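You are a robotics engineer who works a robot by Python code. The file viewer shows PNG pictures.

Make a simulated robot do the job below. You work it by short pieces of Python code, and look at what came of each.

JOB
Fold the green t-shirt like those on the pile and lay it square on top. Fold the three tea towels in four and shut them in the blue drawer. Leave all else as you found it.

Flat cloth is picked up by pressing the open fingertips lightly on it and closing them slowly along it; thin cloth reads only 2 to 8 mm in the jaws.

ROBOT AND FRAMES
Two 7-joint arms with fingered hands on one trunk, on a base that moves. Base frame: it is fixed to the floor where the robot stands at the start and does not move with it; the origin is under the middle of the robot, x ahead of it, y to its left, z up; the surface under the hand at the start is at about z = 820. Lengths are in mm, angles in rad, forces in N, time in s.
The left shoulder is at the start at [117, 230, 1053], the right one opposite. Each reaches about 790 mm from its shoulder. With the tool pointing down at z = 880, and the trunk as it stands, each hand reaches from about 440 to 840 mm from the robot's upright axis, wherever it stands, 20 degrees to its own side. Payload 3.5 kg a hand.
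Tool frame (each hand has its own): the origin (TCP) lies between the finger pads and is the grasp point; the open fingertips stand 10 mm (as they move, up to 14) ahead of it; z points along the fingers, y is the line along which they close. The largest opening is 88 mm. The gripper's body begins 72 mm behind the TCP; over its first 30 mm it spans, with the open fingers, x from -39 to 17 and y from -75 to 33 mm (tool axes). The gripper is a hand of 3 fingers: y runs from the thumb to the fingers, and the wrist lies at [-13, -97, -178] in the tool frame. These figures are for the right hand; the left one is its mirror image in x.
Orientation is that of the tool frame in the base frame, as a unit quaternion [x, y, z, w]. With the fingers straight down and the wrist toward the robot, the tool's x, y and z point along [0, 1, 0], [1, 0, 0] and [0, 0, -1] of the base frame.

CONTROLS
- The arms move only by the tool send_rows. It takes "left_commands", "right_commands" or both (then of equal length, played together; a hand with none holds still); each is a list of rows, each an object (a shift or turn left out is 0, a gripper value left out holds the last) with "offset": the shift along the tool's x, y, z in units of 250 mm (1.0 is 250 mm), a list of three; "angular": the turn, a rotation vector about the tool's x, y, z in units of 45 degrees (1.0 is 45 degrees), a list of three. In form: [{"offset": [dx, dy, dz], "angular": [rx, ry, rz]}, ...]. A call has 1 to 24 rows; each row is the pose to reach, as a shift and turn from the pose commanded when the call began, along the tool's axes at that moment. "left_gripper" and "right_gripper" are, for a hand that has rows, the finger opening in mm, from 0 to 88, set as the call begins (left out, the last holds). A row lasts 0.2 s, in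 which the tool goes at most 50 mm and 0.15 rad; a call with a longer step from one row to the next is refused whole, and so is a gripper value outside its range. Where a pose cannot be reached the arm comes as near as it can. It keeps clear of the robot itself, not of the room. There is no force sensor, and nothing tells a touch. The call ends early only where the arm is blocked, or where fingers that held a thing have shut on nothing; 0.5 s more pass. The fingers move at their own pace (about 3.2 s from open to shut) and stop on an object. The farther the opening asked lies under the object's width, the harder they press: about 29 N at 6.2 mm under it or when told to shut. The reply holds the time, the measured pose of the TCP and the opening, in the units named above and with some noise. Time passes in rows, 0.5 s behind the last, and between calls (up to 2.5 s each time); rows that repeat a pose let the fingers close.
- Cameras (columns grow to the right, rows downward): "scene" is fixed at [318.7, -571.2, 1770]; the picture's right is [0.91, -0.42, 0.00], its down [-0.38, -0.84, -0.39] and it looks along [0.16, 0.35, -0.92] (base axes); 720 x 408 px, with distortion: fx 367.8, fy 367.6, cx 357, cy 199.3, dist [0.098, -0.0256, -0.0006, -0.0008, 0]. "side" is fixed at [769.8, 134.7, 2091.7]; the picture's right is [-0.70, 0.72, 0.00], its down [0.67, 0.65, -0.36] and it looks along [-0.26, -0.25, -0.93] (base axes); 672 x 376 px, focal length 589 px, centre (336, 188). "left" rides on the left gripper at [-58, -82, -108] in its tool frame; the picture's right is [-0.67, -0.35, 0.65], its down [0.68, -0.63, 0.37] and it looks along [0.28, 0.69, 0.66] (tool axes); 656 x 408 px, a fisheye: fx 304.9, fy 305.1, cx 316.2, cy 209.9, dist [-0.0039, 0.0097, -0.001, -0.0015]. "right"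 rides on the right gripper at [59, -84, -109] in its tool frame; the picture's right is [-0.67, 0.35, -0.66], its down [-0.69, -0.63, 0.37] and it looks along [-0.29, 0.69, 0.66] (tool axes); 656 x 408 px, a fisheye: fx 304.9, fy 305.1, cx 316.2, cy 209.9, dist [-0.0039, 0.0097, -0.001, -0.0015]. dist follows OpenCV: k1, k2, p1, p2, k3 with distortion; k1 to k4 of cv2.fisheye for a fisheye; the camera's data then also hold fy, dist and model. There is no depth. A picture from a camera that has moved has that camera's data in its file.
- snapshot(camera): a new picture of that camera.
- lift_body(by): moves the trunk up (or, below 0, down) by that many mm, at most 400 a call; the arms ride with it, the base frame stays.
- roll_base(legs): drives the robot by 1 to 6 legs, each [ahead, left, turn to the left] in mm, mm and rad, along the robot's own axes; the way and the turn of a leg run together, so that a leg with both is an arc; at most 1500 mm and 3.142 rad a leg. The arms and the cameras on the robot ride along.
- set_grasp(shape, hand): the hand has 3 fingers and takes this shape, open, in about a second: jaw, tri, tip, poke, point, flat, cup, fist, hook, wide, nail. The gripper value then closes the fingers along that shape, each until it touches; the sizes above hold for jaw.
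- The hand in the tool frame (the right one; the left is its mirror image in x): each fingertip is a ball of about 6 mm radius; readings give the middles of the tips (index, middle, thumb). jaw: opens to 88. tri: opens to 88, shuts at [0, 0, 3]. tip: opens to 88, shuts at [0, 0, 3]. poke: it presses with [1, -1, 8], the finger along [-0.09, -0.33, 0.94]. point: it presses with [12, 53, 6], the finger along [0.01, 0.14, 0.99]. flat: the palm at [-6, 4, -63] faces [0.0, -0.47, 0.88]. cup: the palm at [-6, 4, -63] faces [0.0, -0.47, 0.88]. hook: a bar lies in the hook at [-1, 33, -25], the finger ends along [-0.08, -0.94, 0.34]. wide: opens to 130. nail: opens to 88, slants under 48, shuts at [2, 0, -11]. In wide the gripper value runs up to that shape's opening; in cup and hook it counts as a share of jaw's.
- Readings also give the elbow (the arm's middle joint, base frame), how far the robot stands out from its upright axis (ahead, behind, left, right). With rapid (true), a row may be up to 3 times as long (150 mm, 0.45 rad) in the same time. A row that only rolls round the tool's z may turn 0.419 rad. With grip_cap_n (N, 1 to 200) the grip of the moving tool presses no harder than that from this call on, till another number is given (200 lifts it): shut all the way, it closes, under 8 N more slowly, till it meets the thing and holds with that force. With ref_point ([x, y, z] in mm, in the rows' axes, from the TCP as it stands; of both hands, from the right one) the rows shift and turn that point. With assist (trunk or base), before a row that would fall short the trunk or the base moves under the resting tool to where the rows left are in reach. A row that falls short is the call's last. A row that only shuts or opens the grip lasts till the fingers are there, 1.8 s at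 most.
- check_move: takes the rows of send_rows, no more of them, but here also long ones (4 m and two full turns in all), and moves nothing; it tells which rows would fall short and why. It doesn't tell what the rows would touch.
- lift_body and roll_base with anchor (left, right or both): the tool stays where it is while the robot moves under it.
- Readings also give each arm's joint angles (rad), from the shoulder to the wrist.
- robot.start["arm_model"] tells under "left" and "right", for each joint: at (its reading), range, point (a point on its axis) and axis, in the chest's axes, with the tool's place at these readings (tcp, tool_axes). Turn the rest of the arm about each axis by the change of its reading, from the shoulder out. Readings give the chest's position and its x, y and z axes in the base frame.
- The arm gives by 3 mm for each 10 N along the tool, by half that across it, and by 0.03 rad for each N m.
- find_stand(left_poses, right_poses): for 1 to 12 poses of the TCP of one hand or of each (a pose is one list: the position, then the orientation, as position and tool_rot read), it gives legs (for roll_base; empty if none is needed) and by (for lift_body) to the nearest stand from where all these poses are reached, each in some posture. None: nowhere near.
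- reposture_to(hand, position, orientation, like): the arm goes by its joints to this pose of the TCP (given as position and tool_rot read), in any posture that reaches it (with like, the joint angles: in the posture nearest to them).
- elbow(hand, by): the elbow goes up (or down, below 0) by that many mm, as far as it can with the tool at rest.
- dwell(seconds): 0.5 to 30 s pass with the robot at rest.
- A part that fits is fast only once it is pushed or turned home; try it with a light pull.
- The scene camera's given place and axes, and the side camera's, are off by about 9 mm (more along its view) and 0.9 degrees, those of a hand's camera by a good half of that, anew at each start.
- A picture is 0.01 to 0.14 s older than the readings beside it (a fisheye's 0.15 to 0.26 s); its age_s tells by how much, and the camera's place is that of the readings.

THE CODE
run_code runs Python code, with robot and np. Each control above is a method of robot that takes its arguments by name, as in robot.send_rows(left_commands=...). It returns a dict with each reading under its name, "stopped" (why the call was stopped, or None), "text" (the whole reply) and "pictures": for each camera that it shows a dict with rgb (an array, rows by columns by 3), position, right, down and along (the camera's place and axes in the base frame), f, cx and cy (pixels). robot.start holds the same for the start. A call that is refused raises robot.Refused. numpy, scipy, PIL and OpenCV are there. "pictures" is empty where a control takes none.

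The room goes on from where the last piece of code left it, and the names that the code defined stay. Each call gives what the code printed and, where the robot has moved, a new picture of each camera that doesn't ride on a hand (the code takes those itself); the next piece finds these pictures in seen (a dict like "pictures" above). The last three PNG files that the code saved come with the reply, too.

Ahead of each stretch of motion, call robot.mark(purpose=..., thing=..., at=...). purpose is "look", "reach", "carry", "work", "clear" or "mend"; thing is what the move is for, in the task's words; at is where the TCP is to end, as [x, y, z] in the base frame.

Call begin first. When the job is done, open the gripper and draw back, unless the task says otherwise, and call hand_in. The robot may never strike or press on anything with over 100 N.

Request:
begin()

```text
The code runs in /workdir/runs/start0.
time_s: 0.0
left_position: [506.3, 48.1, 1124.8]
left_tool_rot: [0.707, 0.707, 0.001, -0.001]
left_grip_width: 87.8
left_shape: jaw
left_fingertips: [[-5.9, 49.3, 2.2], [8.5, 49.8, 3.0], [0.1, -49.4, 1.1]]
left_joint angles: [2.416, 0.974, -1.295, 1.765, 2.265, -2.0, 1.99]
left_elbow: [339.0, 332.0, 1232.0]
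right_position: [425.3, -292.6, 992.3]
right_tool_rot: [0.707, 0.707, 0.0, -0.001]
right_grip_width: 87.6
right_shape: jaw
right_fingertips: [[4.9, 50.0, 1.4], [-9.1, 50.9, 1.9], [0.2, -49.6, 1.0]]
right_joint angles: [0.529, 1.765, 0.33, 2.379, 2.094, -1.742, 1.541]
right_elbow: [162.0, -528.0, 1095.0]
trunk travel left (down, up): [-122.0, 332.0]
robot x, y, heading: [-0.9, -2.0, 0.001]
stands out: [570.0, 240.0, 390.0, 600.0]
chest position: [60.1, -1.0, 1035.3]
chest axes: [[0.9572, 0.0003, -0.2893], [0.0, 1.0, 0.001], [0.2893, -0.001, 0.9572]]
at 0 s; pictures: scene, side
```

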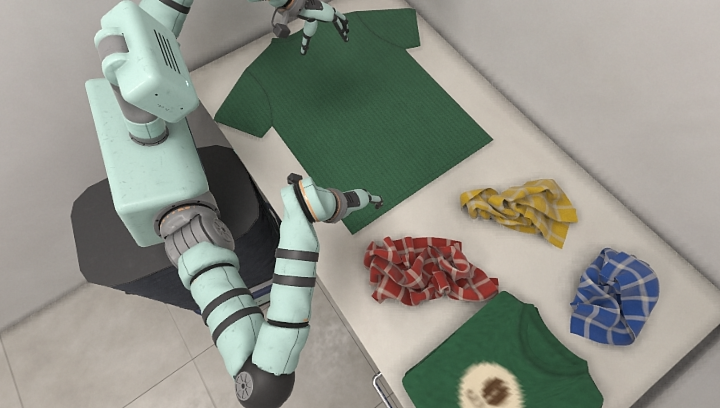

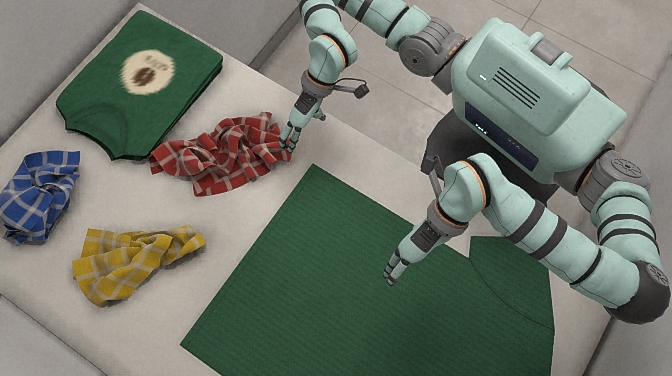

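```python
import numpy as np, cv2, json, os
from PIL import Image
print(robot.start.keys())
for k,v in robot.start.items():
    if k not in('pictures','text'): print(k, v)
P=robot.start['pictures']
for c in P:
    print(c,{k:v for k,v in P[c].items() if k!='rgb'})
def save(name,rgb,s=2):
    im=Image.fromarray(np.asarray(rgb).astype(np.uint8))
    im=im.resize((int(im.width*s),int(im.height*s)),Image.LANCZOS); im.save(name)
r=robot.snapshot(camera='left'); L=r['pictures']['left']; print({k:v for k,v in L.items() if k!='rgb'})
r=robot.snapshot(camera='right'); R=r['pictures']['right']; print({k:v for k,v in R.items() if k!='rgb'})
save('scene.png',P['scene']['rgb'],2.5)
save('left.png',L['rgb']);save('right.png',R['rgb'])
print(r['text'])
```

```text
dict_keys(['stopped', 'text', 'time_s', 'left_position', 'left_tool_rot', 'left_grip_width', 'left_shape', 'left_fingertips', 'left_joint angles', 'left_elbow', 'right_position', 'right_tool_rot', 'right_grip_width', 'right_shape', 'right_fingertips', 'right_joint angles', 'right_elbow', 'trunk travel left (down, up)', 'robot x, y, heading', 'stands out', 'chest position', 'chest axes', 'pictures', 'arm_model'])
stopped None
time_s 0.0
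left_position [506.3, 48.1, 1124.8]
left_tool_rot [0.707, 0.707, 0.001, -0.001]
left_grip_width 87.8
left_shape jaw
left_fingertips [[-5.9, 49.3, 2.2], [8.5, 49.8, 3.0], [0.1, -49.4, 1.1]]
left_joint angles [2.416, 0.974, -1.295, 1.765, 2.265, -2.0, 1.99]
left_elbow [339.0, 332.0, 1232.0]
right_position [425.3, -292.6, 992.3]
right_tool_rot [0.707, 0.707, 0.0, -0.001]
right_grip_width 87.6
right_shape jaw
right_fingertips [[4.9, 50.0, 1.4], [-9.1, 50.9, 1.9], [0.2, -49.6, 1.0]]
right_joint angles [0.529, 1.765, 0.33, 2.379, 2.094, -1.742, 1.541]
right_elbow [162.0, -528.0, 1095.0]
trunk travel left (down, up) [-122.0, 332.0]
robot x, y, heading [-0.9, -2.0, 0.001]
stands out [570.0, 240.0, 390.0, 600.0]
chest position [60.1, -1.0, 1035.3]
chest axes [[0.9572, 0.0003, -0.2893], [0.0, 1.0, 0.001], [0.2893, -0.001, 0.9572]]
arm_model {'left': {'at': [2.41501, 0.97459, -1.29416, 1.76366, 2.26579, -2.00102, 1.98985], 'range': [[-1.15192, 2.96706], [-0.40143, 2.56563], [-2.56563, 2.56563], [0.03491, 2.51327], [-2.86234, 2.86234], [-2.86234, 2.86234], [-3.00197, 3.00197]], 'point': [[36.0, 174.0, 0.2], [49.1, 231.2, 33.5], [95.7, 269.6, 100.6], [210.1, 333.0, 268.4], [234.1, 251.4, 312.9], [251.8, 63.2, 358.1], [296.3, 63.2, 325.7]], 'axis': [[0.0008, -0.9556, -0.2946], [-0.7498, -0.1955, 0.6321], [-0.5162, -0.4248, -0.7437], [0.8344, -0.0533, -0.5486], [-0.0908, 0.9684, -0.2323], [-0.8697, 0.3519, -0.3461], [-0.8088, 0.0006, 0.588]], 'slides': [False, False, False, False, False, False, False], 'tcp': [396.4, 50.4, 216.3], 'tool_axes': [[0.0, 1.0, -0.0012], [0.9564, 0.0004, 0.2921], [0.2921, -0.0011, -0.9564]]}, 'right': {'at': [0.52971, 1.76418, 0.32899, 2.37836, 2.09405, -1.74254, 1.5406], 'range': [[-1.15192, 2.96706], [-0.40143, 2.56563], [-2.56563, 2.56563], [0.03491, 2.51327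], [-2.86234, 2.86234], [-2.86234, 2.86234], [-3.00197, 3.00197]], 'point': [[35.9, -172.0, 0.5], [45.9, -238.6, 3.3], [50.7, -326.8, 22.0], [80.6, -527.2, 86.9], [133.0, -466.1, 139.1], [213.1, -303.2, 208.6], [257.6, -303.2, 176.2]], 'axis': [[-0.0014, -0.9551, 0.2964], [-0.8612, -0.1495, -0.4857], [0.0527, -0.9769, 0.2073], [-0.7567, 0.0964, 0.6466], [0.4124, 0.8379, 0.3577], [0.9142, -0.0257, 0.4044], [0.8078, -0.0005, -0.5894]], 'slides': [False, False, False, False, False, False, False], 'tcp': [357.5, -290.6, 66.5], 'tool_axes': [[-0.0001, 1.0, -0.0009], [0.9569, 0.0004, 0.2905], [0.2905, -0.0008, -0.9569]]}}
scene {'position': array([ 318.7, -571.2, 1770. ]), 'right': array([ 0.9093, -0.4161,  0.    ]), 'down': array([-0.3839, -0.839 , -0.3857]), 'along': array([ 0.1605,  0.3507, -0.9226]), 'f': 367.8, 'cx': 357.0, 'cy': 199.3, 'fy': 367.6, 'dist': array([ 0.098 , -0.0256, -0.0006, -0.0008,  0.    ]), 'model': 'radial', 'age_s': 0.129}
right {'position': array([ 342.1, -234.2, 1102.1]), 'right': array([ 0.349 , -0.6709,  0.6543]), 'down': array([-0.6313, -0.6843, -0.3649]), 'along': array([ 0.6925, -0.2857, -0.6624]), 'f': 304.9, 'cx': 316.2, 'cy': 209.9, 'fy': 305.1, 'dist': array([-0.0039,  0.0097, -0.001 , -0.0015]), 'model': 'fisheye', 'age_s': 0.213}
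left {'position': array([ 422.2,  -10.5, 1233.8]), 'right': array([-0.3499, -0.669 , -0.6557]), 'down': array([-0.6286,  0.6867, -0.3651]), 'along': array([ 0.6945,  0.2844, -0.6609]), 'f': 304.9, 'cx': 316.2, 'cy': 209.9, 'fy': 305.1, 'dist': array([-0.0039,  0.0097, -0.001 , -0.0015]), 'model': 'fisheye', 'age_s': 0.214}
side {'position': array([ 769.8,  134.7, 2091.7]), 'right': array([-0.6989,  0.7152,  0.    ]), 'down': array([ 0.6666,  0.6514, -0.3625]), 'along': array([-0.2593, -0.2534, -0.932 ]), 'f': 588.6, 'cx': 336.0, 'cy': 188.0, 'age_s': 0.097}
{'position': array([ 422.2,  -10.5, 1233.8]), 'right': array([-0.3499, -0.669 , -0.6557]), 'down': array([-0.6286,  0.6867, -0.3651]), 'along': array([ 0.6945,  0.2844, -0.6609]), 'f': 304.9, 'cx': 316.2, 'cy': 209.9, 'fy': 305.1, 'dist': array([-0.0039,  0.0097, -0.001 , -0.0015]), 'model': 'fisheye', 'age_s': 0.214}
{'position': array([ 342.1, -234.2, 1102.1]), 'right': array([ 0.349 , -0.6709,  0.6543]), 'down': array([-0.6313, -0.6843, -0.3649]), 'along': array([ 0.6925, -0.2857, -0.6624]), 'f': 304.9, 'cx': 316.2, 'cy': 209.9, 'fy': 305.1, 'dist': array([-0.0039,  0.0097, -0.001 , -0.0015]), 'model': 'fisheye', 'age_s': 0.213}
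taken
at 0 s; pictures: scene.png, left.png, right.png
```

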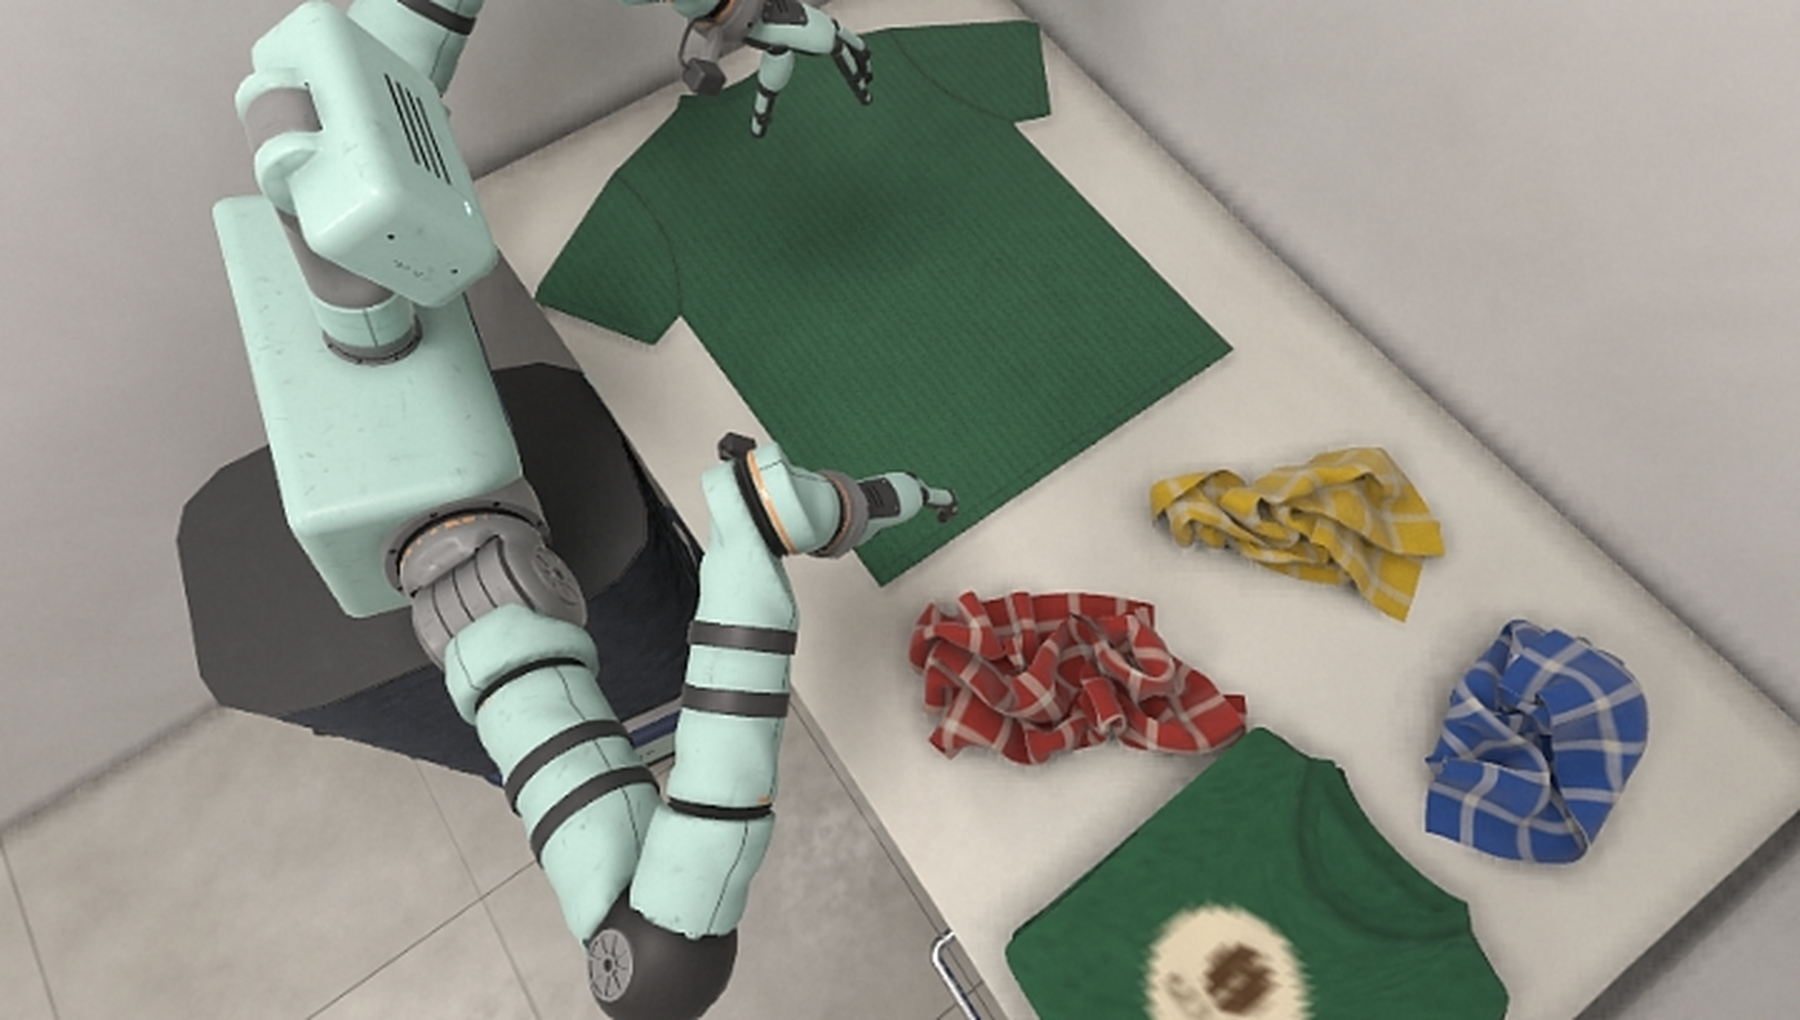

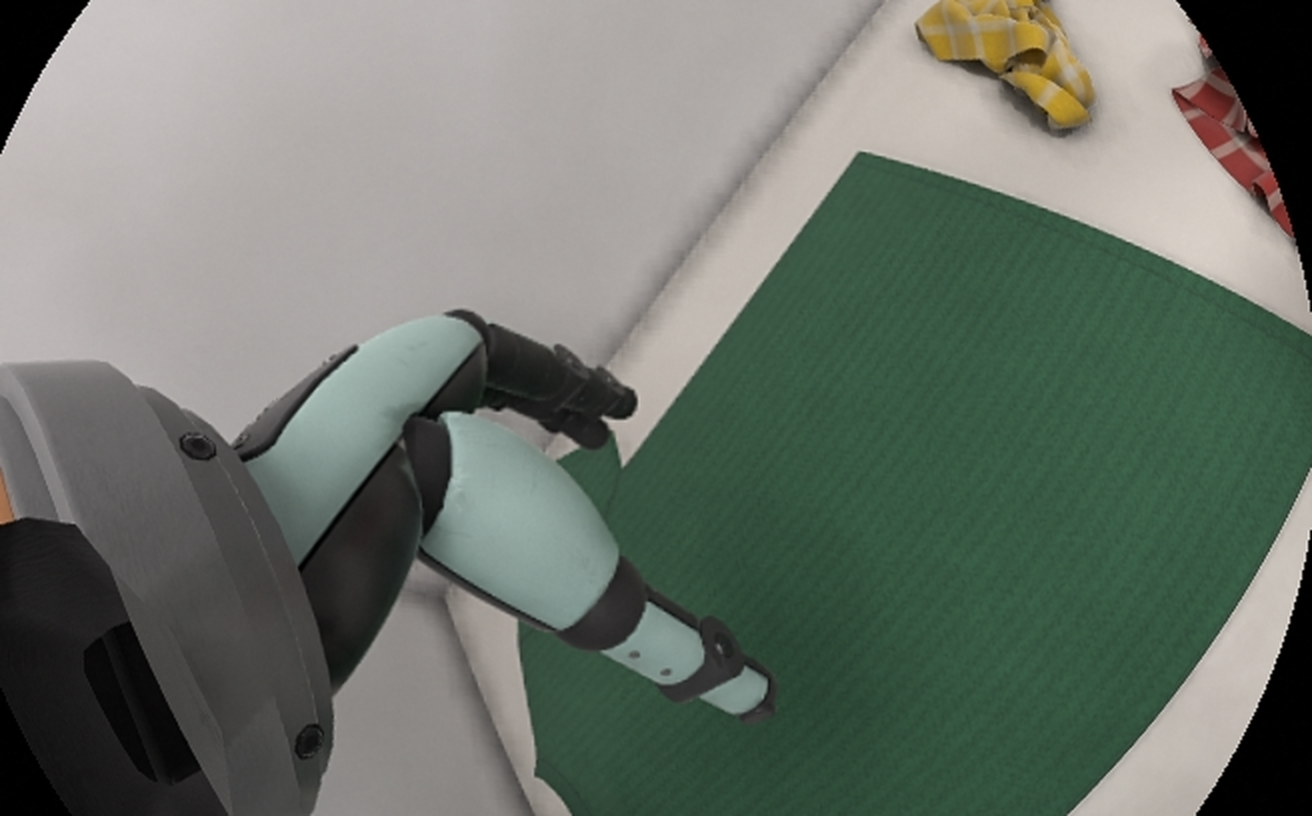

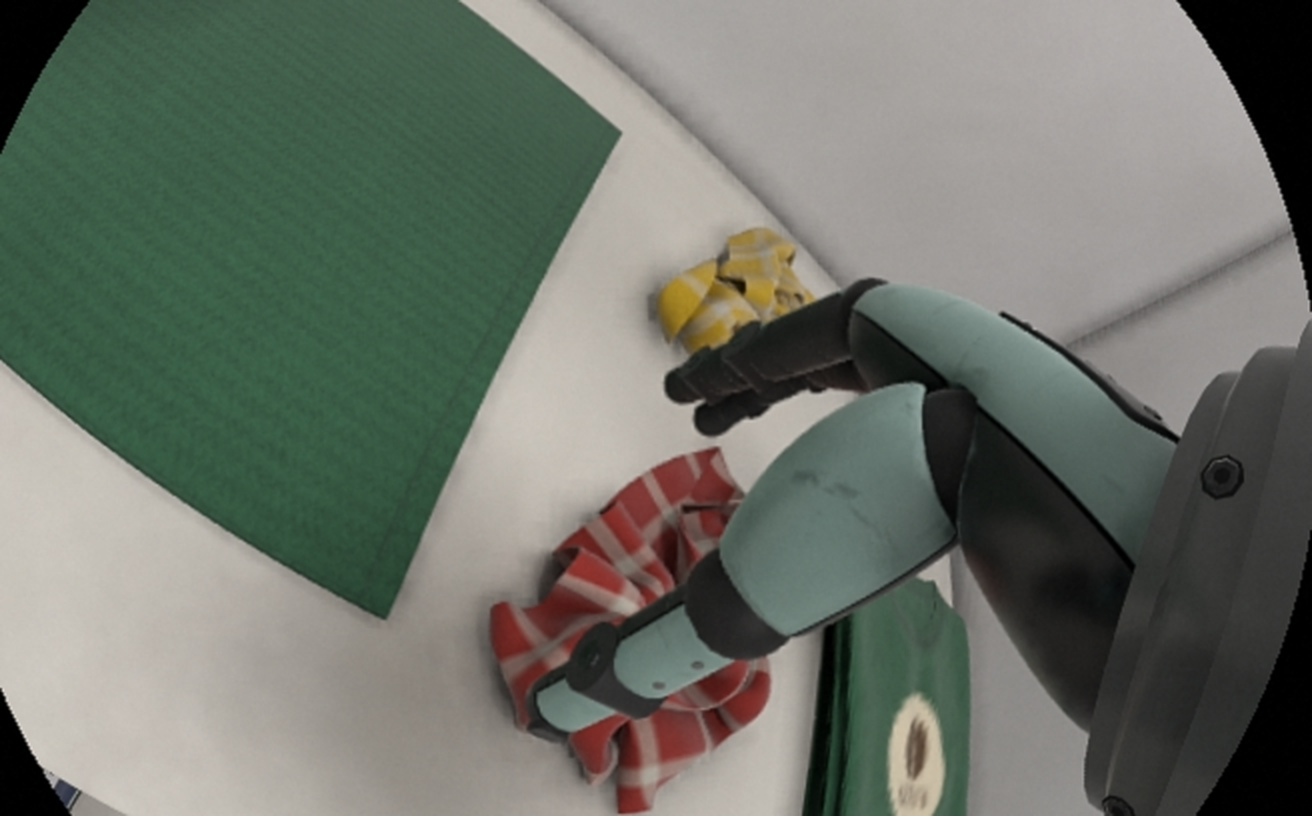

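```python
def proj(cam,Pw):
    Pw=np.asarray(Pw,float); sh=Pw.shape[:-1]; Pw=Pw.reshape(-1,3)
    d=Pw-np.asarray(cam['position'])
    x=d@np.asarray(cam['right']); y=d@np.asarray(cam['down']); z=d@np.asarray(cam['along'])
    f=cam['f']; fy=cam.get('fy',f); m=cam.get('model')
    if m=='fisheye':
        r=np.hypot(x,y); th=np.arctan2(r,z); k=cam['dist']
        td=th*(1+k[0]*th**2+k[1]*th**4+k[2]*th**6+k[3]*th**8)
        s=td/np.maximum(r,1e-9); u=x*s; v=y*s
        bad=th>1.5
    else:
        zz=np.maximum(z,1e-6); a=x/zz;b=y/zz
        if m=='radial':
            k1,k2,p1,p2,k3=cam['dist']; r2=a*a+b*b; g=1+k1*r2+k2*r2**2+k3*r2**3
            u=a*g+2*p1*a*b+p2*(r2+2*a*a); v=b*g+p1*(r2+2*b*b)+2*p2*a*b
            bad=(z<=0)|(r2>2.2)
        else: u=a;v=b;bad=z<=0
    U=u*f+cam['cx'];V=v*fy+cam['cy']
    U[bad]=-1e4;V[bad]=-1e4
    return np.stack([U,V],-1).reshape(*sh,2)
def ray(cam,uv):
    u=(uv[0]-cam['cx'])/cam['f']; v=(uv[1]-cam['cy'])/cam.get('fy',cam['f']); m=cam.get('model')
    if m=='fisheye':
        td=np.hypot(u,v); th=td;k=cam['dist']
        for _ in range(20): th=td/(1+k[0]*th**2+k[1]*th**4+k[2]*th**6+k[3]*th**8)
        s=np.sin(th)/max(td,1e-9); d=np.array([u*s,v*s,np.cos(th)])
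    elif m=='radial':
        k1,k2,p1,p2,k3=cam['dist']; a,b=u,v
        for _ in range(40):
            r2=a*a+b*b; g=1+k1*r2+k2*r2**2+k3*r2**3
            a=(u-2*p1*a*b-p2*(r2+2*a*a))/g; b=(v-p1*(r2+2*b*b)-2*p2*a*b)/g
        d=np.array([a,b,1])
    else: d=np.array([u,v,1])
    D=d[0]*np.asarray(cam['right'])+d[1]*np.asarray(cam['down'])+d[2]*np.asarray(cam['along'])
    return D/np.linalg.norm(D)
def hit(cam,uv,z=820):
    D=ray(cam,uv);p=np.asarray(cam['position']);return p+D*(z-p[2])/D[2]
def tri(obs):
    A=np.zeros((3,3));b=np.zeros(3)
    for cam,uv in obs:
        D=ray(cam,uv);M=np.eye(3)-np.outer(D,D);A+=M;b+=M@np.asarray(cam['position'])
    p=np.linalg.solve(A,b)
    return p,[float(np.linalg.norm(np.cross(ray(c,uv),p-c['position']))) for c,uv in obs]
def ortho(cam,name,z=820,xr=(150,1250),yr=(-1100,750),s=0.8,grid=100,marks=()):
    # picture: up=+x, left=+y
    H=int((xr[1]-xr[0])*s);W=int((yr[1]-yr[0])*s)
    X=xr[1]-(np.arange(H)+.5)/s;Y=yr[1]-(np.arange(W)+.5)/s
    G=np.stack([*np.meshgrid(X,Y,indexing='ij'),np.full((H,W),z)],-1)
    uv=proj(cam,G).astype(np.float32)
    im=cv2.remap(np.ascontiguousarray(cam['rgb']).astype(np.uint8),uv[...,0],uv[...,1],cv2.INTER_CUBIC)
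    raw=im.copy()
    if grid:
        ov=im.copy()
        for x in range(int(np.ceil(xr[0]/grid))*grid,xr[1],grid):
            r=int((xr[1]-x)*s);cv2.line(ov,(0,r),(W,r),(0,255,255),1)
        for y in range(int(np.ceil(yr[0]/grid))*grid,yr[1],grid):
            c=int((yr[1]-y)*s);cv2.line(ov,(c,0),(c,H),(0,255,255),1)
        im=cv2.addWeighted(ov,0.3,im,0.7,0)
        for x in range(int(np.ceil(xr[0]/grid))*grid,xr[1],grid):
            r=int((xr[1]-x)*s);cv2.putText(im,str(x),(2,r-2),0,0.42,(255,0,255),1)
        for y in range(int(np.ceil(yr[0]/grid))*grid,yr[1],grid):
            c=int((yr[1]-y)*s);cv2.putText(im,str(y),(c+2,12),0,0.42,(255,0,255),1)
    for m in marks:
        cv2.circle(im,(int((yr[1]-m[1])*s),int((xr[1]-m[0])*s)),4,(255,0,255),1)
    if name: Image.fromarray(im).save(name)
    return im if name else raw
S0=P['scene'];D0=P['side']
ortho(S0,'a.png');ortho(D0,'b.png');save('c.png',D0['rgb'],2.5)
```

```text
at 0 s; pictures: a.png, b.png, c.png
```

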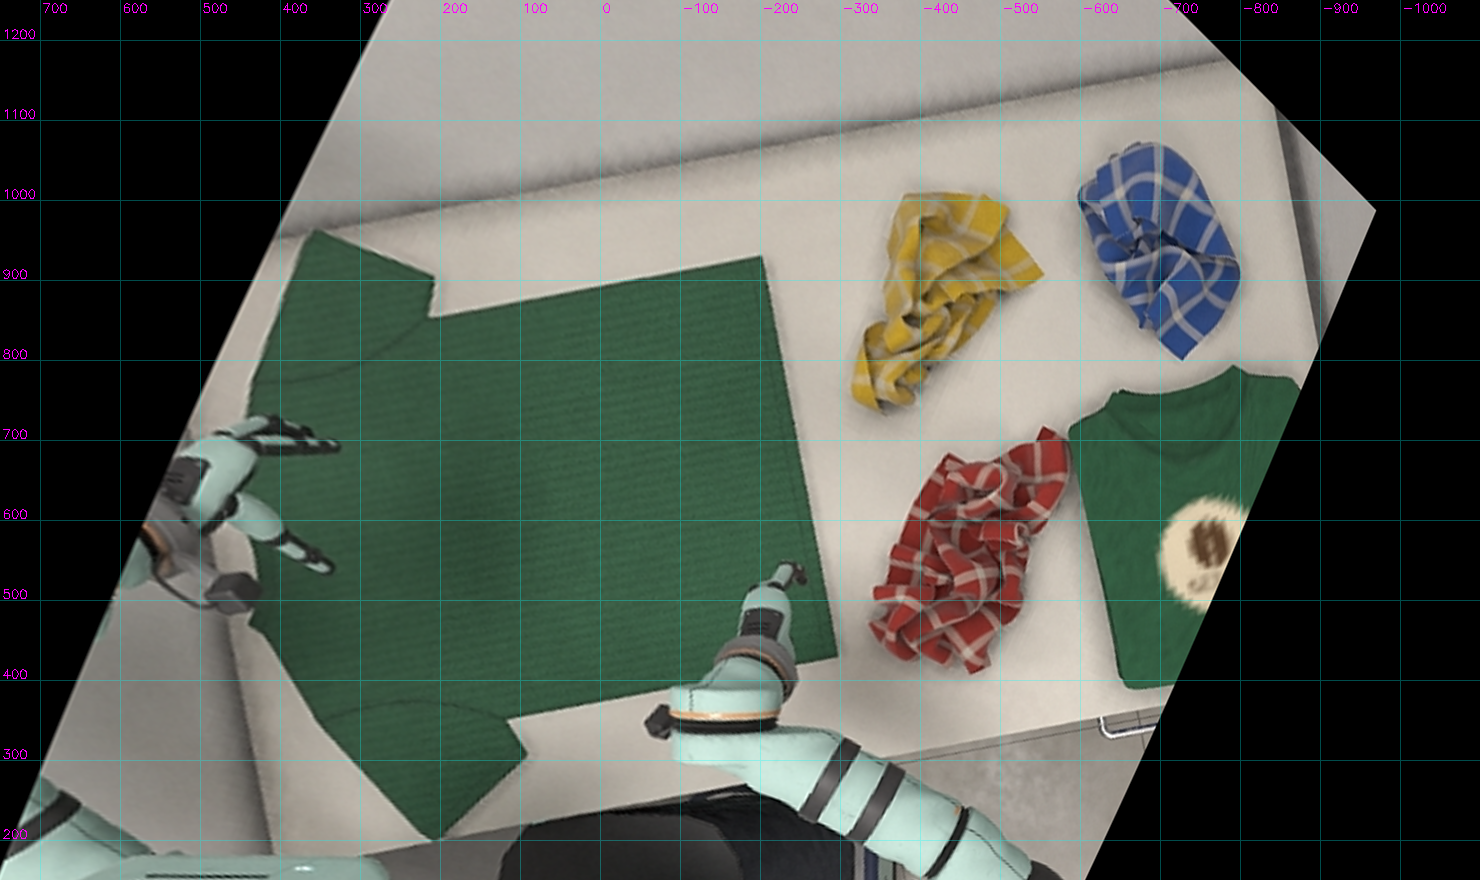

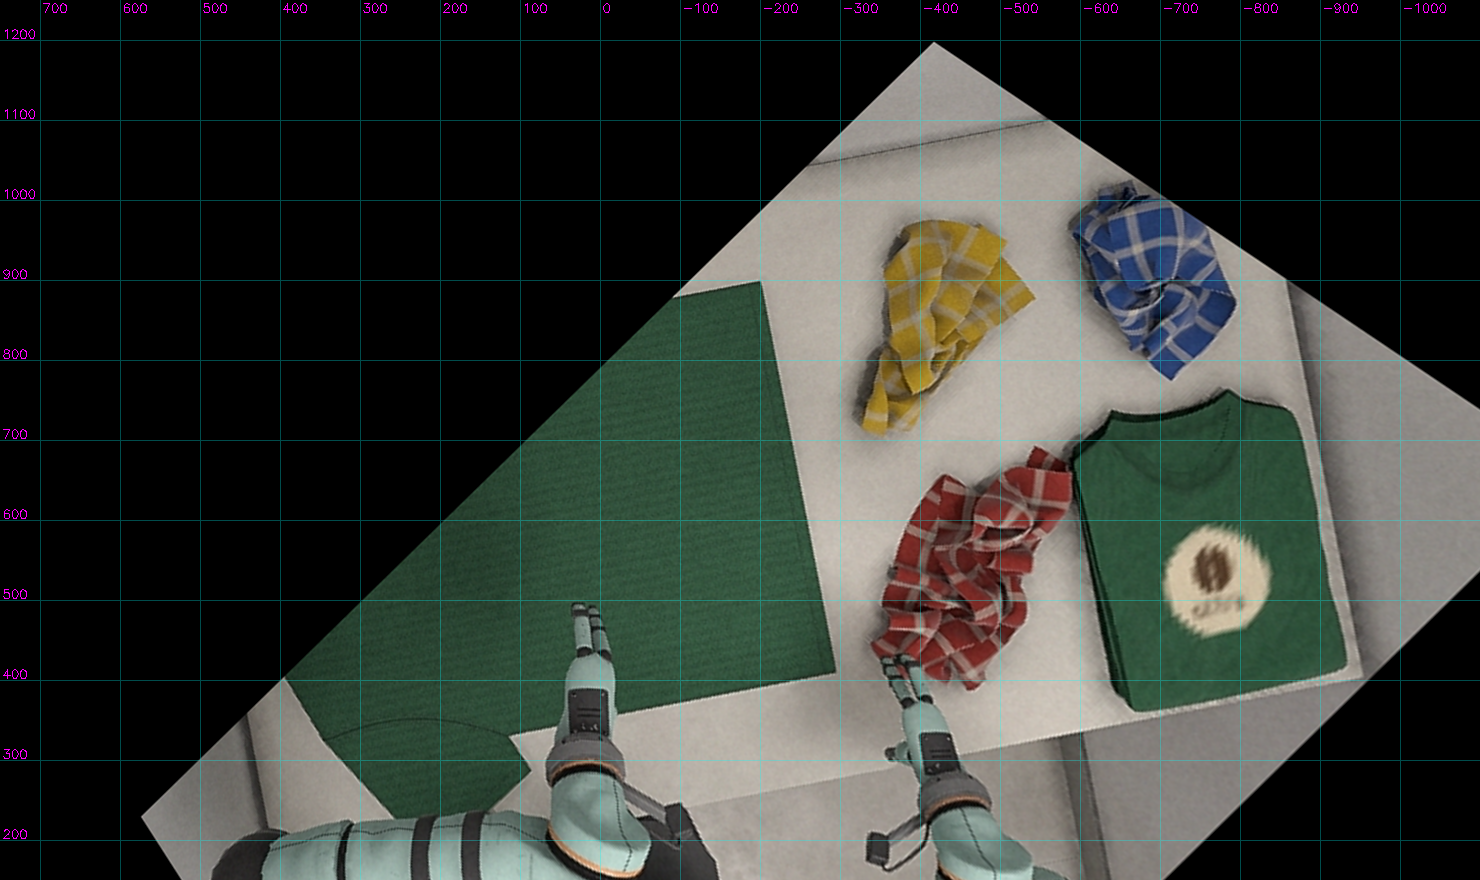

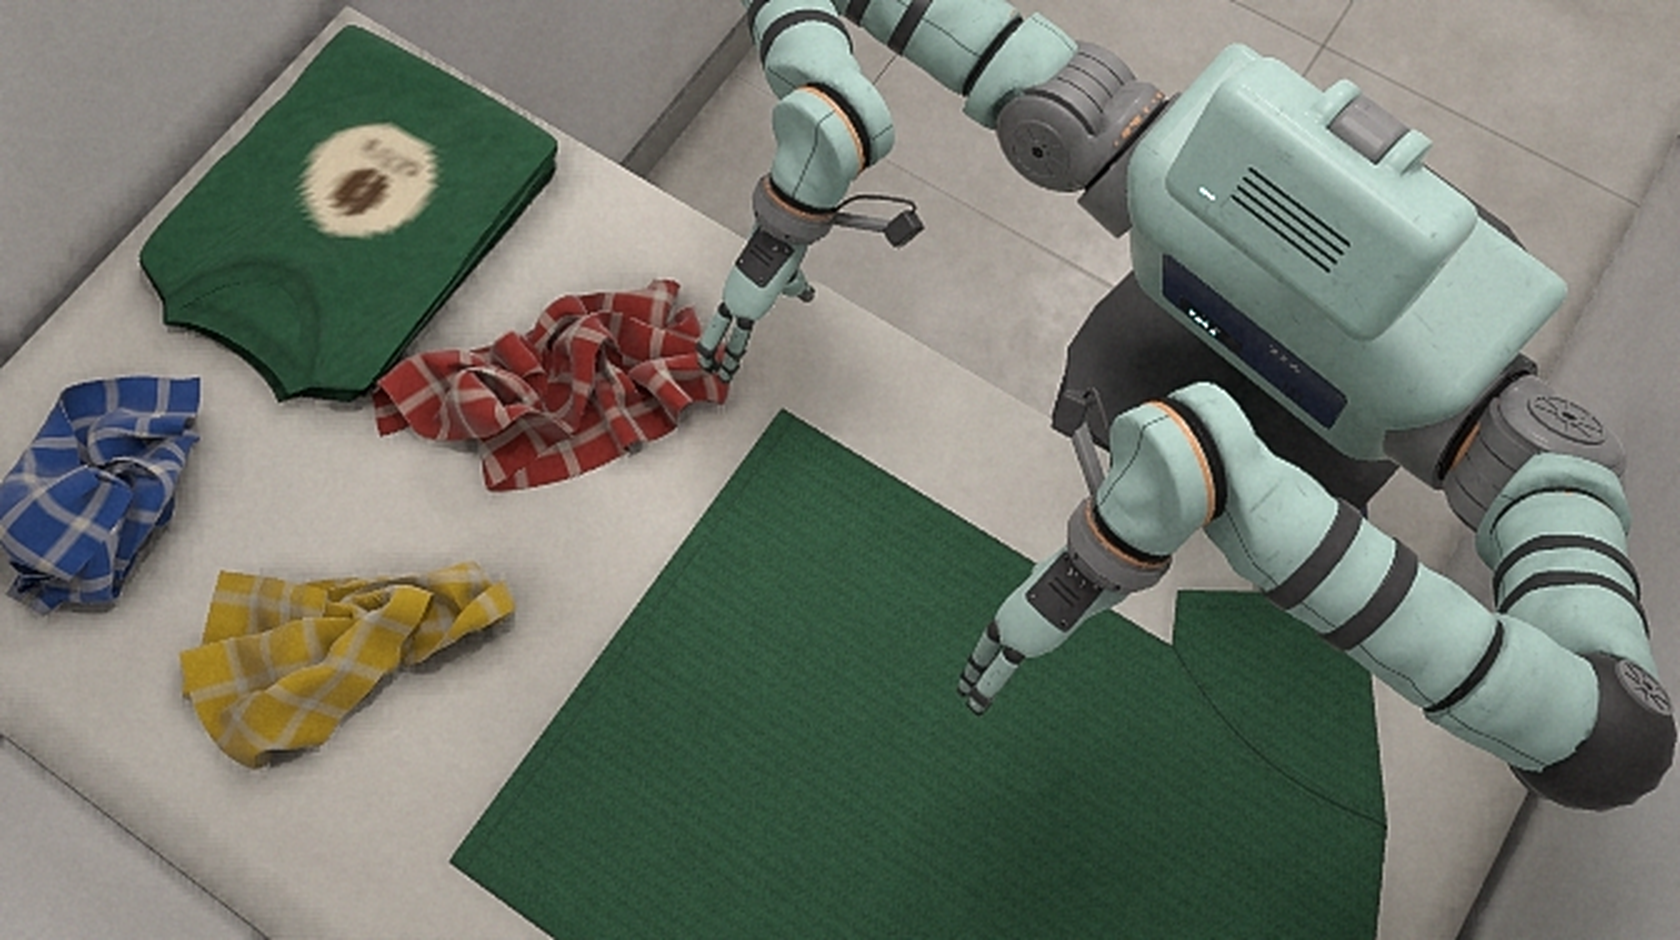

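```python
def crop(cam,name,x0,y0,x1,y1,s=6,gamma=1.0,ticks=10):
    a=np.asarray(cam['rgb'])[y0:y1,x0:x1].astype(np.float32)
    a=(255*(a/255)**gamma).astype(np.uint8)
    im=cv2.resize(a,None,fx=s,fy=s,interpolation=cv2.INTER_CUBIC)
    if ticks:
        for x in range((x0//ticks+1)*ticks,x1,ticks):
            c=int((x-x0+.5)*s);cv2.line(im,(c,0),(c,6),(255,0,255),1)
            if x%(2*ticks)==0: cv2.putText(im,str(x),(c-10,18),0,0.4,(255,0,255),1)
        for y in range((y0//ticks+1)*ticks,y1,ticks):
            c=int((y-y0+.5)*s);cv2.line(im,(0,c),(6,c),(255,0,255),1)
            if y%(2*ticks)==0: cv2.putText(im,str(y),(8,c+4),0,0.4,(255,0,255),1)
    if name: Image.fromarray(im).save(name)
    return im
crop(S0,'a.png',180,150,440,408,4,0.7)
crop(D0,'b.png',30,0,260,180,6)
crop(R,'c.png',0,280,200,408,6,0.7)
```

```text
at 0 s; pictures: a.png, b.png, c.png
```

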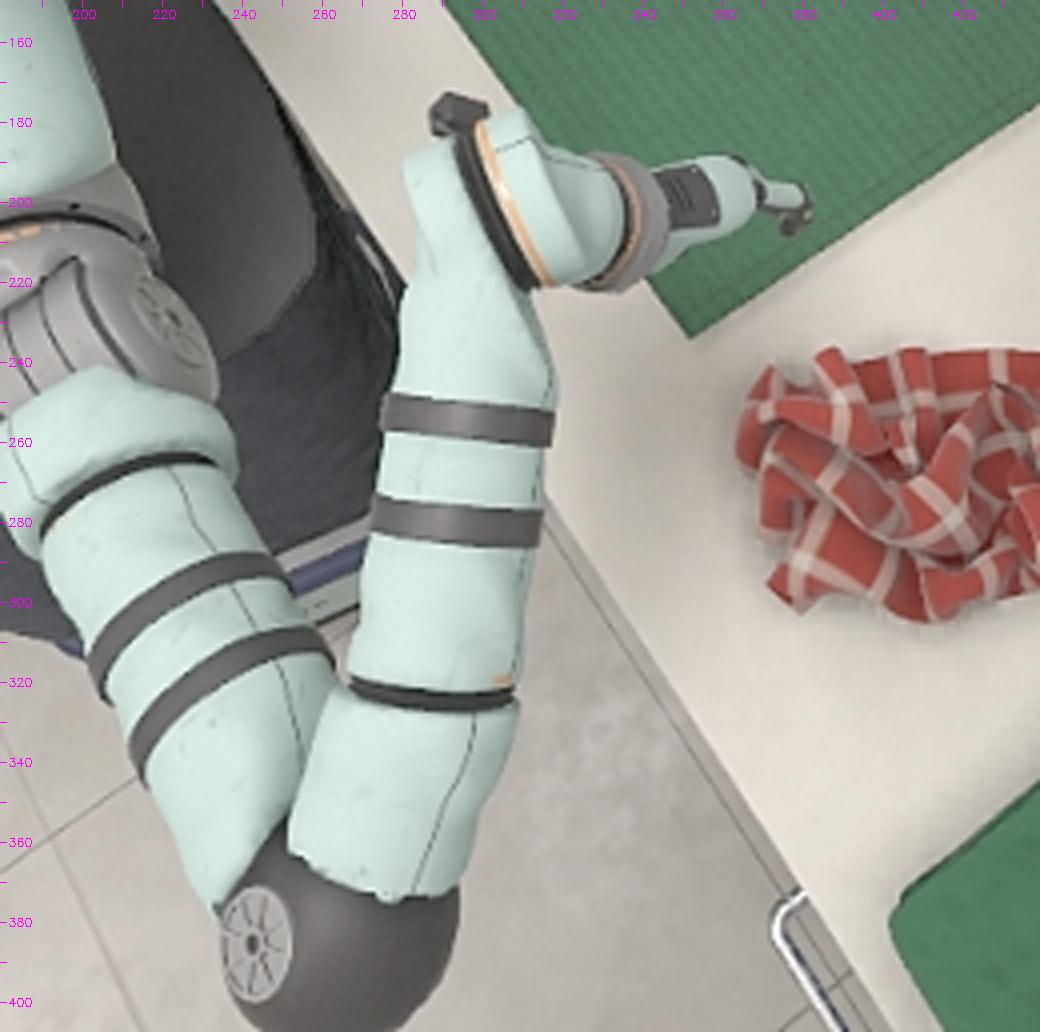

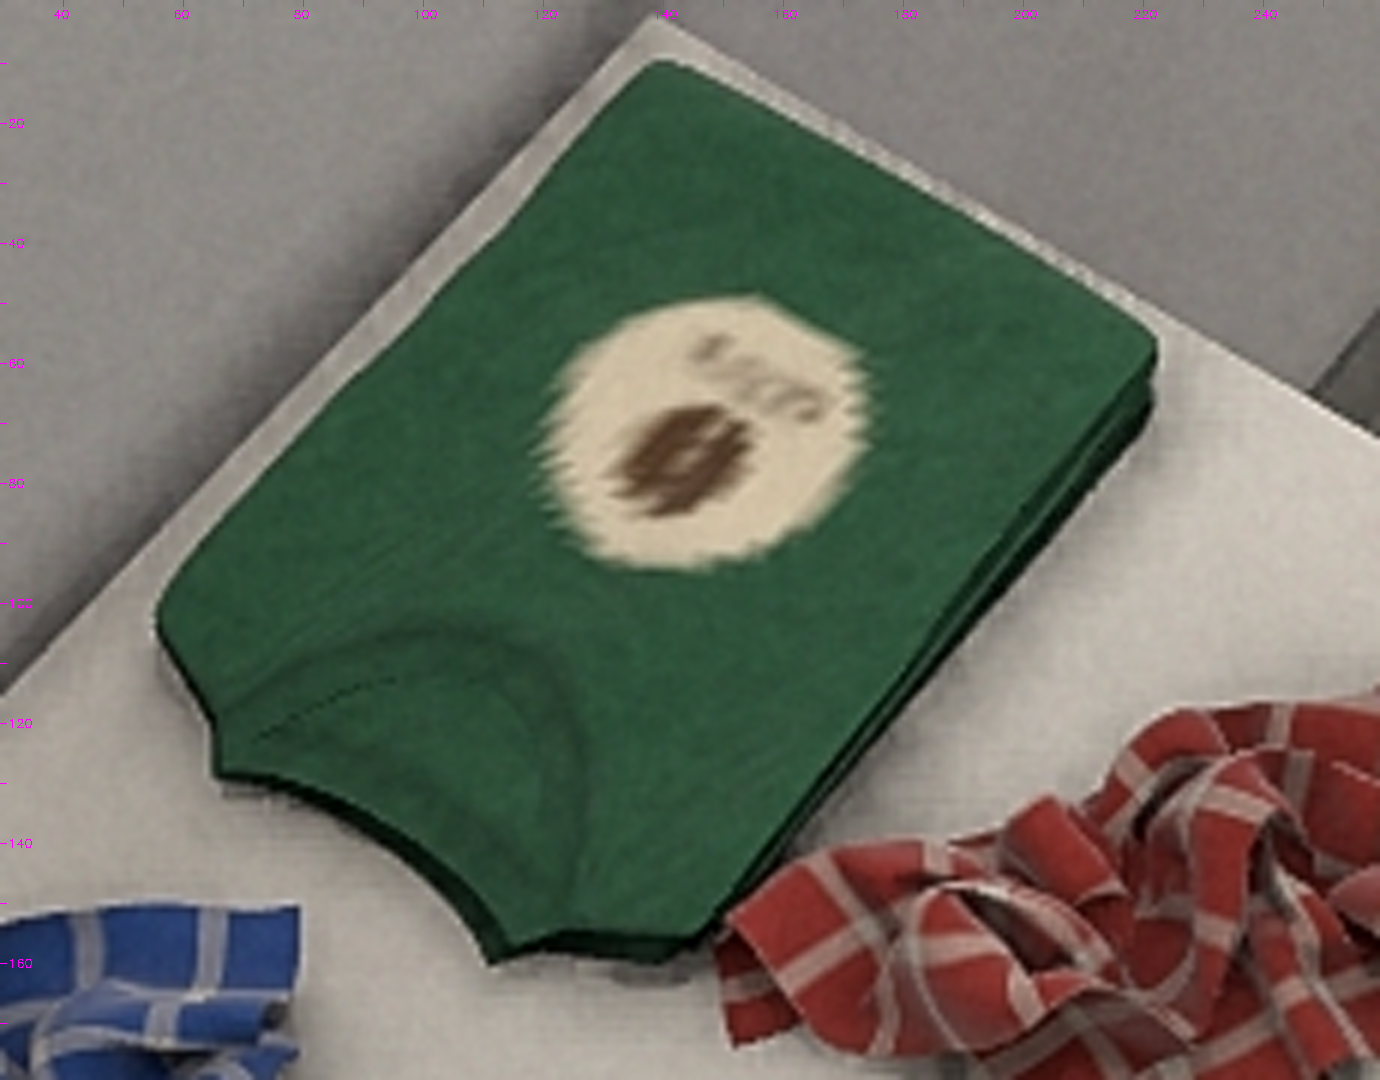

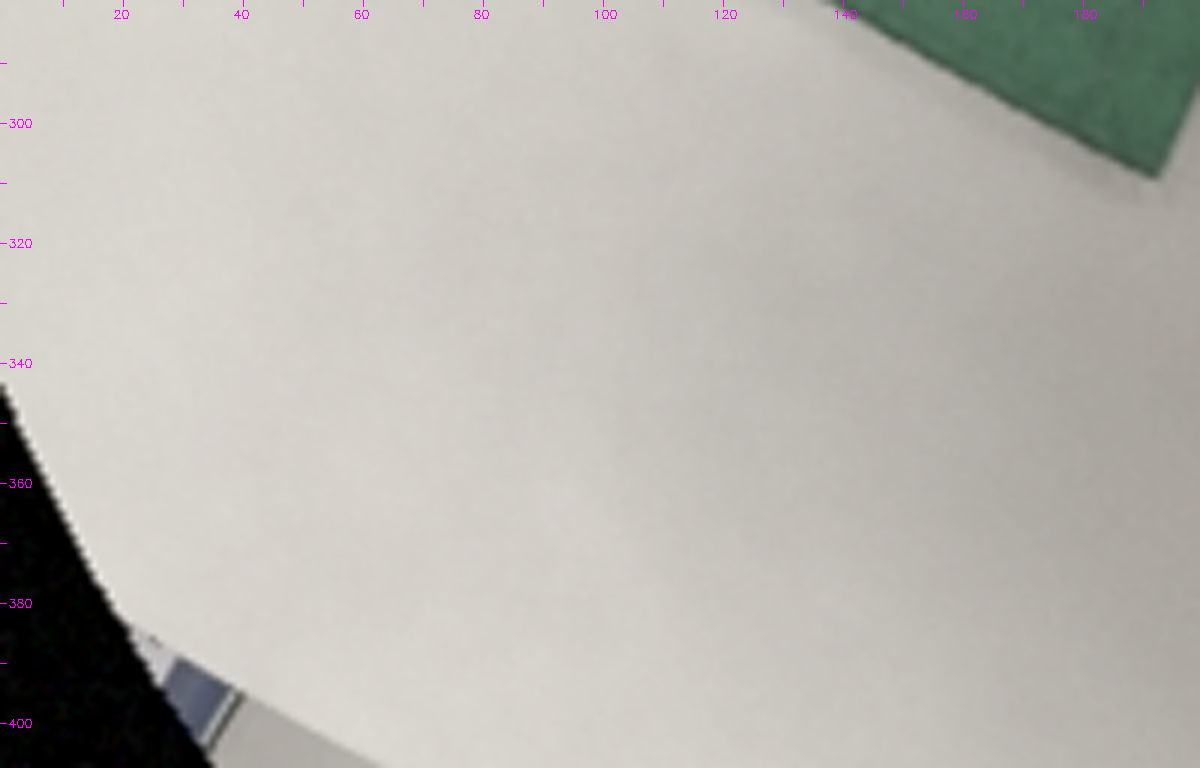

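```python
from scipy.spatial.transform import Rotation as Rot
def tips(st,h):
    Rm=Rot.from_quat(st[h+'_tool_rot']).as_matrix()
    return np.array(st[h+'_position'])+np.array(st[h+'_fingertips'])@Rm.T
st0=robot.start
for h in('left','right'):
    t=tips(st0,h);print(h,t.round(1))
    for n,c in(('scene',S0),('side',D0),('L',L),('R',R)):
        print('  ',n,proj(c,t).round(1).tolist())
def montage(items,name,cols=4,hw=20,s=9):
    tiles=[]
    for cam,(u,v) in items:
        u=int(round(u));v=int(round(v))
        a=cv2.copyMakeBorder(np.asarray(cam['rgb']).astype(np.uint8),60,60,60,60,cv2.BORDER_CONSTANT)
        a=a[v-hw+60:v+hw+60,u-hw+60:u+hw+60]
        a=(255*(a/255.)**0.75).astype(np.uint8)
        im=cv2.resize(a,None,fx=s,fy=s,interpolation=cv2.INTER_CUBIC)
        for x in range(u-hw,u+hw):
            if x%5==0:
                c=int((x-u+hw+.5)*s);cv2.line(im,(c,0),(c,8),(255,0,255),1)
                if x%10==0: cv2.putText(im,str(x),(c-10,20),0,0.4,(255,0,255),1)
        for y in range(v-hw,v+hw):
            if y%5==0:
                c=int((y-v+hw+.5)*s);cv2.line(im,(0,c),(8,c),(255,0,255),1)
                if y%10==0: cv2.putText(im,str(y),(10,c+4),0,0.4,(255,0,255),1)
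        c=int((hw+.5)*s);cv2.drawMarker(im,(c,c),(255,255,0),cv2.MARKER_CROSS,8,1)
        im[:2]=255;im[:,:2]=255
        tiles.append(im)
    while len(tiles)%cols: tiles.append(np.zeros_like(tiles[0]))
    Image.fromarray(np.vstack([np.hstack(tiles[i:i+cols]) for i in range(0,len(tiles),cols)])).save(name)
montage([(S0,(303,52)),(S0,(346,39)),(S0,(377,205)),(D0,(390,282)),(D0,(287,147)),(D0,(323,117)),(L,(308,205)),(L,(380,350)),(R,(345,200)),(R,(272,360))],'a.png')
def greenmask(cam):
    a=np.asarray(cam['rgb']).astype(float)
    return (a[...,1]-a[...,0])/(a[...,1]+a[...,0]+1)
for n,c in(('scene',S0),('side',D0),('L',L),('R',R)):
    m=(greenmask(c)>0.13).astype(np.uint8)
    cs,_=cv2.findContours(m,cv2.RETR_EXTERNAL,cv2.CHAIN_APPROX_NONE)
    cs=sorted(cs,key=cv2.contourArea)[::-1][:1]
    print(n,cv2.approxPolyDP(cs[0],2.5,True).reshape(-1,2).tolist())
```

```text
left [[ 555.6   42.2 1122.6]
 [ 556.1   56.6 1121.8]
 [ 456.9   48.2 1123.7]]
   scene [[339.4, 42.8], [337.1, 38.5], [297.8, 54.6]]
   side [[386.1, 276.9], [392.2, 283.1], [427.8, 238.3]]
   L [[301.1, 198.0], [286.3, 214.5], [367.2, 354.1]]
   R [[194.8, -203.0], [185.8, -204.4], [-10000.0, -10000.0]]
right [[ 475.3 -287.7  990.8]
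 [ 476.2 -301.7  990.3]
 [ 375.7 -292.4  991.4]]
   scene [[367.7, 200.4], [370.6, 205.5], [328.4, 219.1]]
   side [[289.1, 152.8], [284.1, 148.8], [321.7, 120.3]]
   L [[669.1, 63.7], [671.8, 56.1], [745.5, 120.4]]
   R [[332.3, 198.3], [347.1, 213.7], [262.9, 355.0]]
scene [[410, 9], [346, 14], [349, 38], [344, 42], [331, 22], [317, 20], [320, 21], [310, 37], [308, 51], [304, 54], [299, 53], [302, 29], [285, 40], [273, 39], [246, 69], [215, 116], [217, 121], [259, 136], [272, 125], [318, 186], [342, 191], [362, 188], [371, 194], [381, 195], [383, 206], [378, 210], [368, 203], [342, 219], [352, 233], [491, 139], [404, 50], [419, 44], [414, 11]]
side [[181, 343], [222, 375], [548, 375], [553, 322], [547, 268], [503, 237], [474, 236], [471, 237], [468, 258], [441, 244], [420, 261], [407, 264], [396, 282], [390, 285], [383, 277], [383, 271], [393, 250], [413, 225], [312, 165]]
L [[655, 168], [544, 113], [486, 92], [430, 77], [311, 235], [305, 217], [301, 225], [288, 225], [280, 230], [300, 256], [309, 275], [324, 291], [349, 308], [360, 309], [370, 324], [387, 336], [389, 355], [374, 363], [350, 349], [337, 352], [324, 339], [305, 329], [284, 324], [260, 312], [269, 387], [286, 407], [532, 407], [585, 348], [636, 270], [655, 232]]
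R [[42, 0], [31, 18], [27, 18], [29, 21], [23, 25], [25, 27], [19, 29], [20, 35], [1, 67], [0, 178], [92, 250], [191, 308], [246, 185], [307, 66], [227, 0]]
at 0 s; pictures: a.png
```

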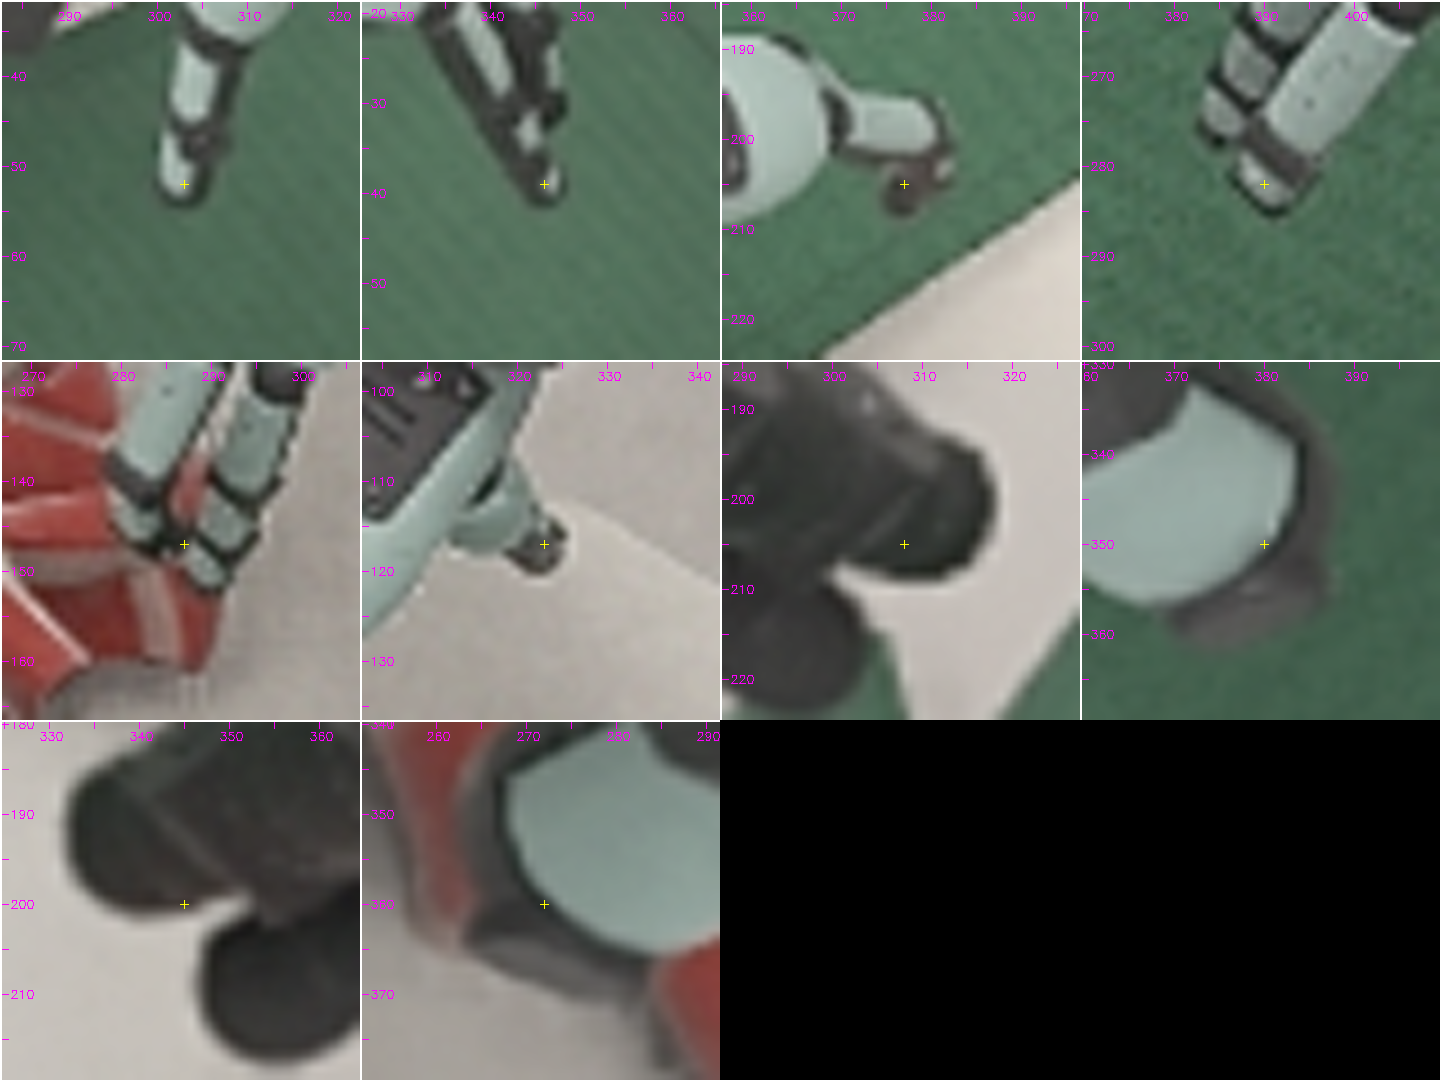

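```python
montage([(S0,(352,234)),(S0,(492,139)),(S0,(272,126)),(S0,(261,137)),(S0,(214,119)),(S0,(405,49)),(S0,(420,45)),(S0,(414,8)),(S0,(272,38)),(S0,(246,70)),(S0,(562,248)),(S0,(571,332))],'a.png',hw=15,s=12)
montage([(D0,(312,164)),(D0,(180,344)),(D0,(468,258)),(D0,(471,236)),(D0,(554,331)),(D0,(87,229)),(D0,(79,151)),(D0,(138,3)),(L,(430,76)),(L,(311,234)),(L,(306,215)),(L,(268,387))],'b.png',hw=15,s=12)
montage([(R,(193,309)),(R,(310,66)),(R,(359,224)),(L,(587,45)),(D0,(196,196)),(S0,(461,241)),(L,(223,297)),(S0,(498,278)),(D0,(152,174))],'c.png',hw=15,s=12)
```

```text
at 0 s; pictures: a.png, b.png, c.png
```

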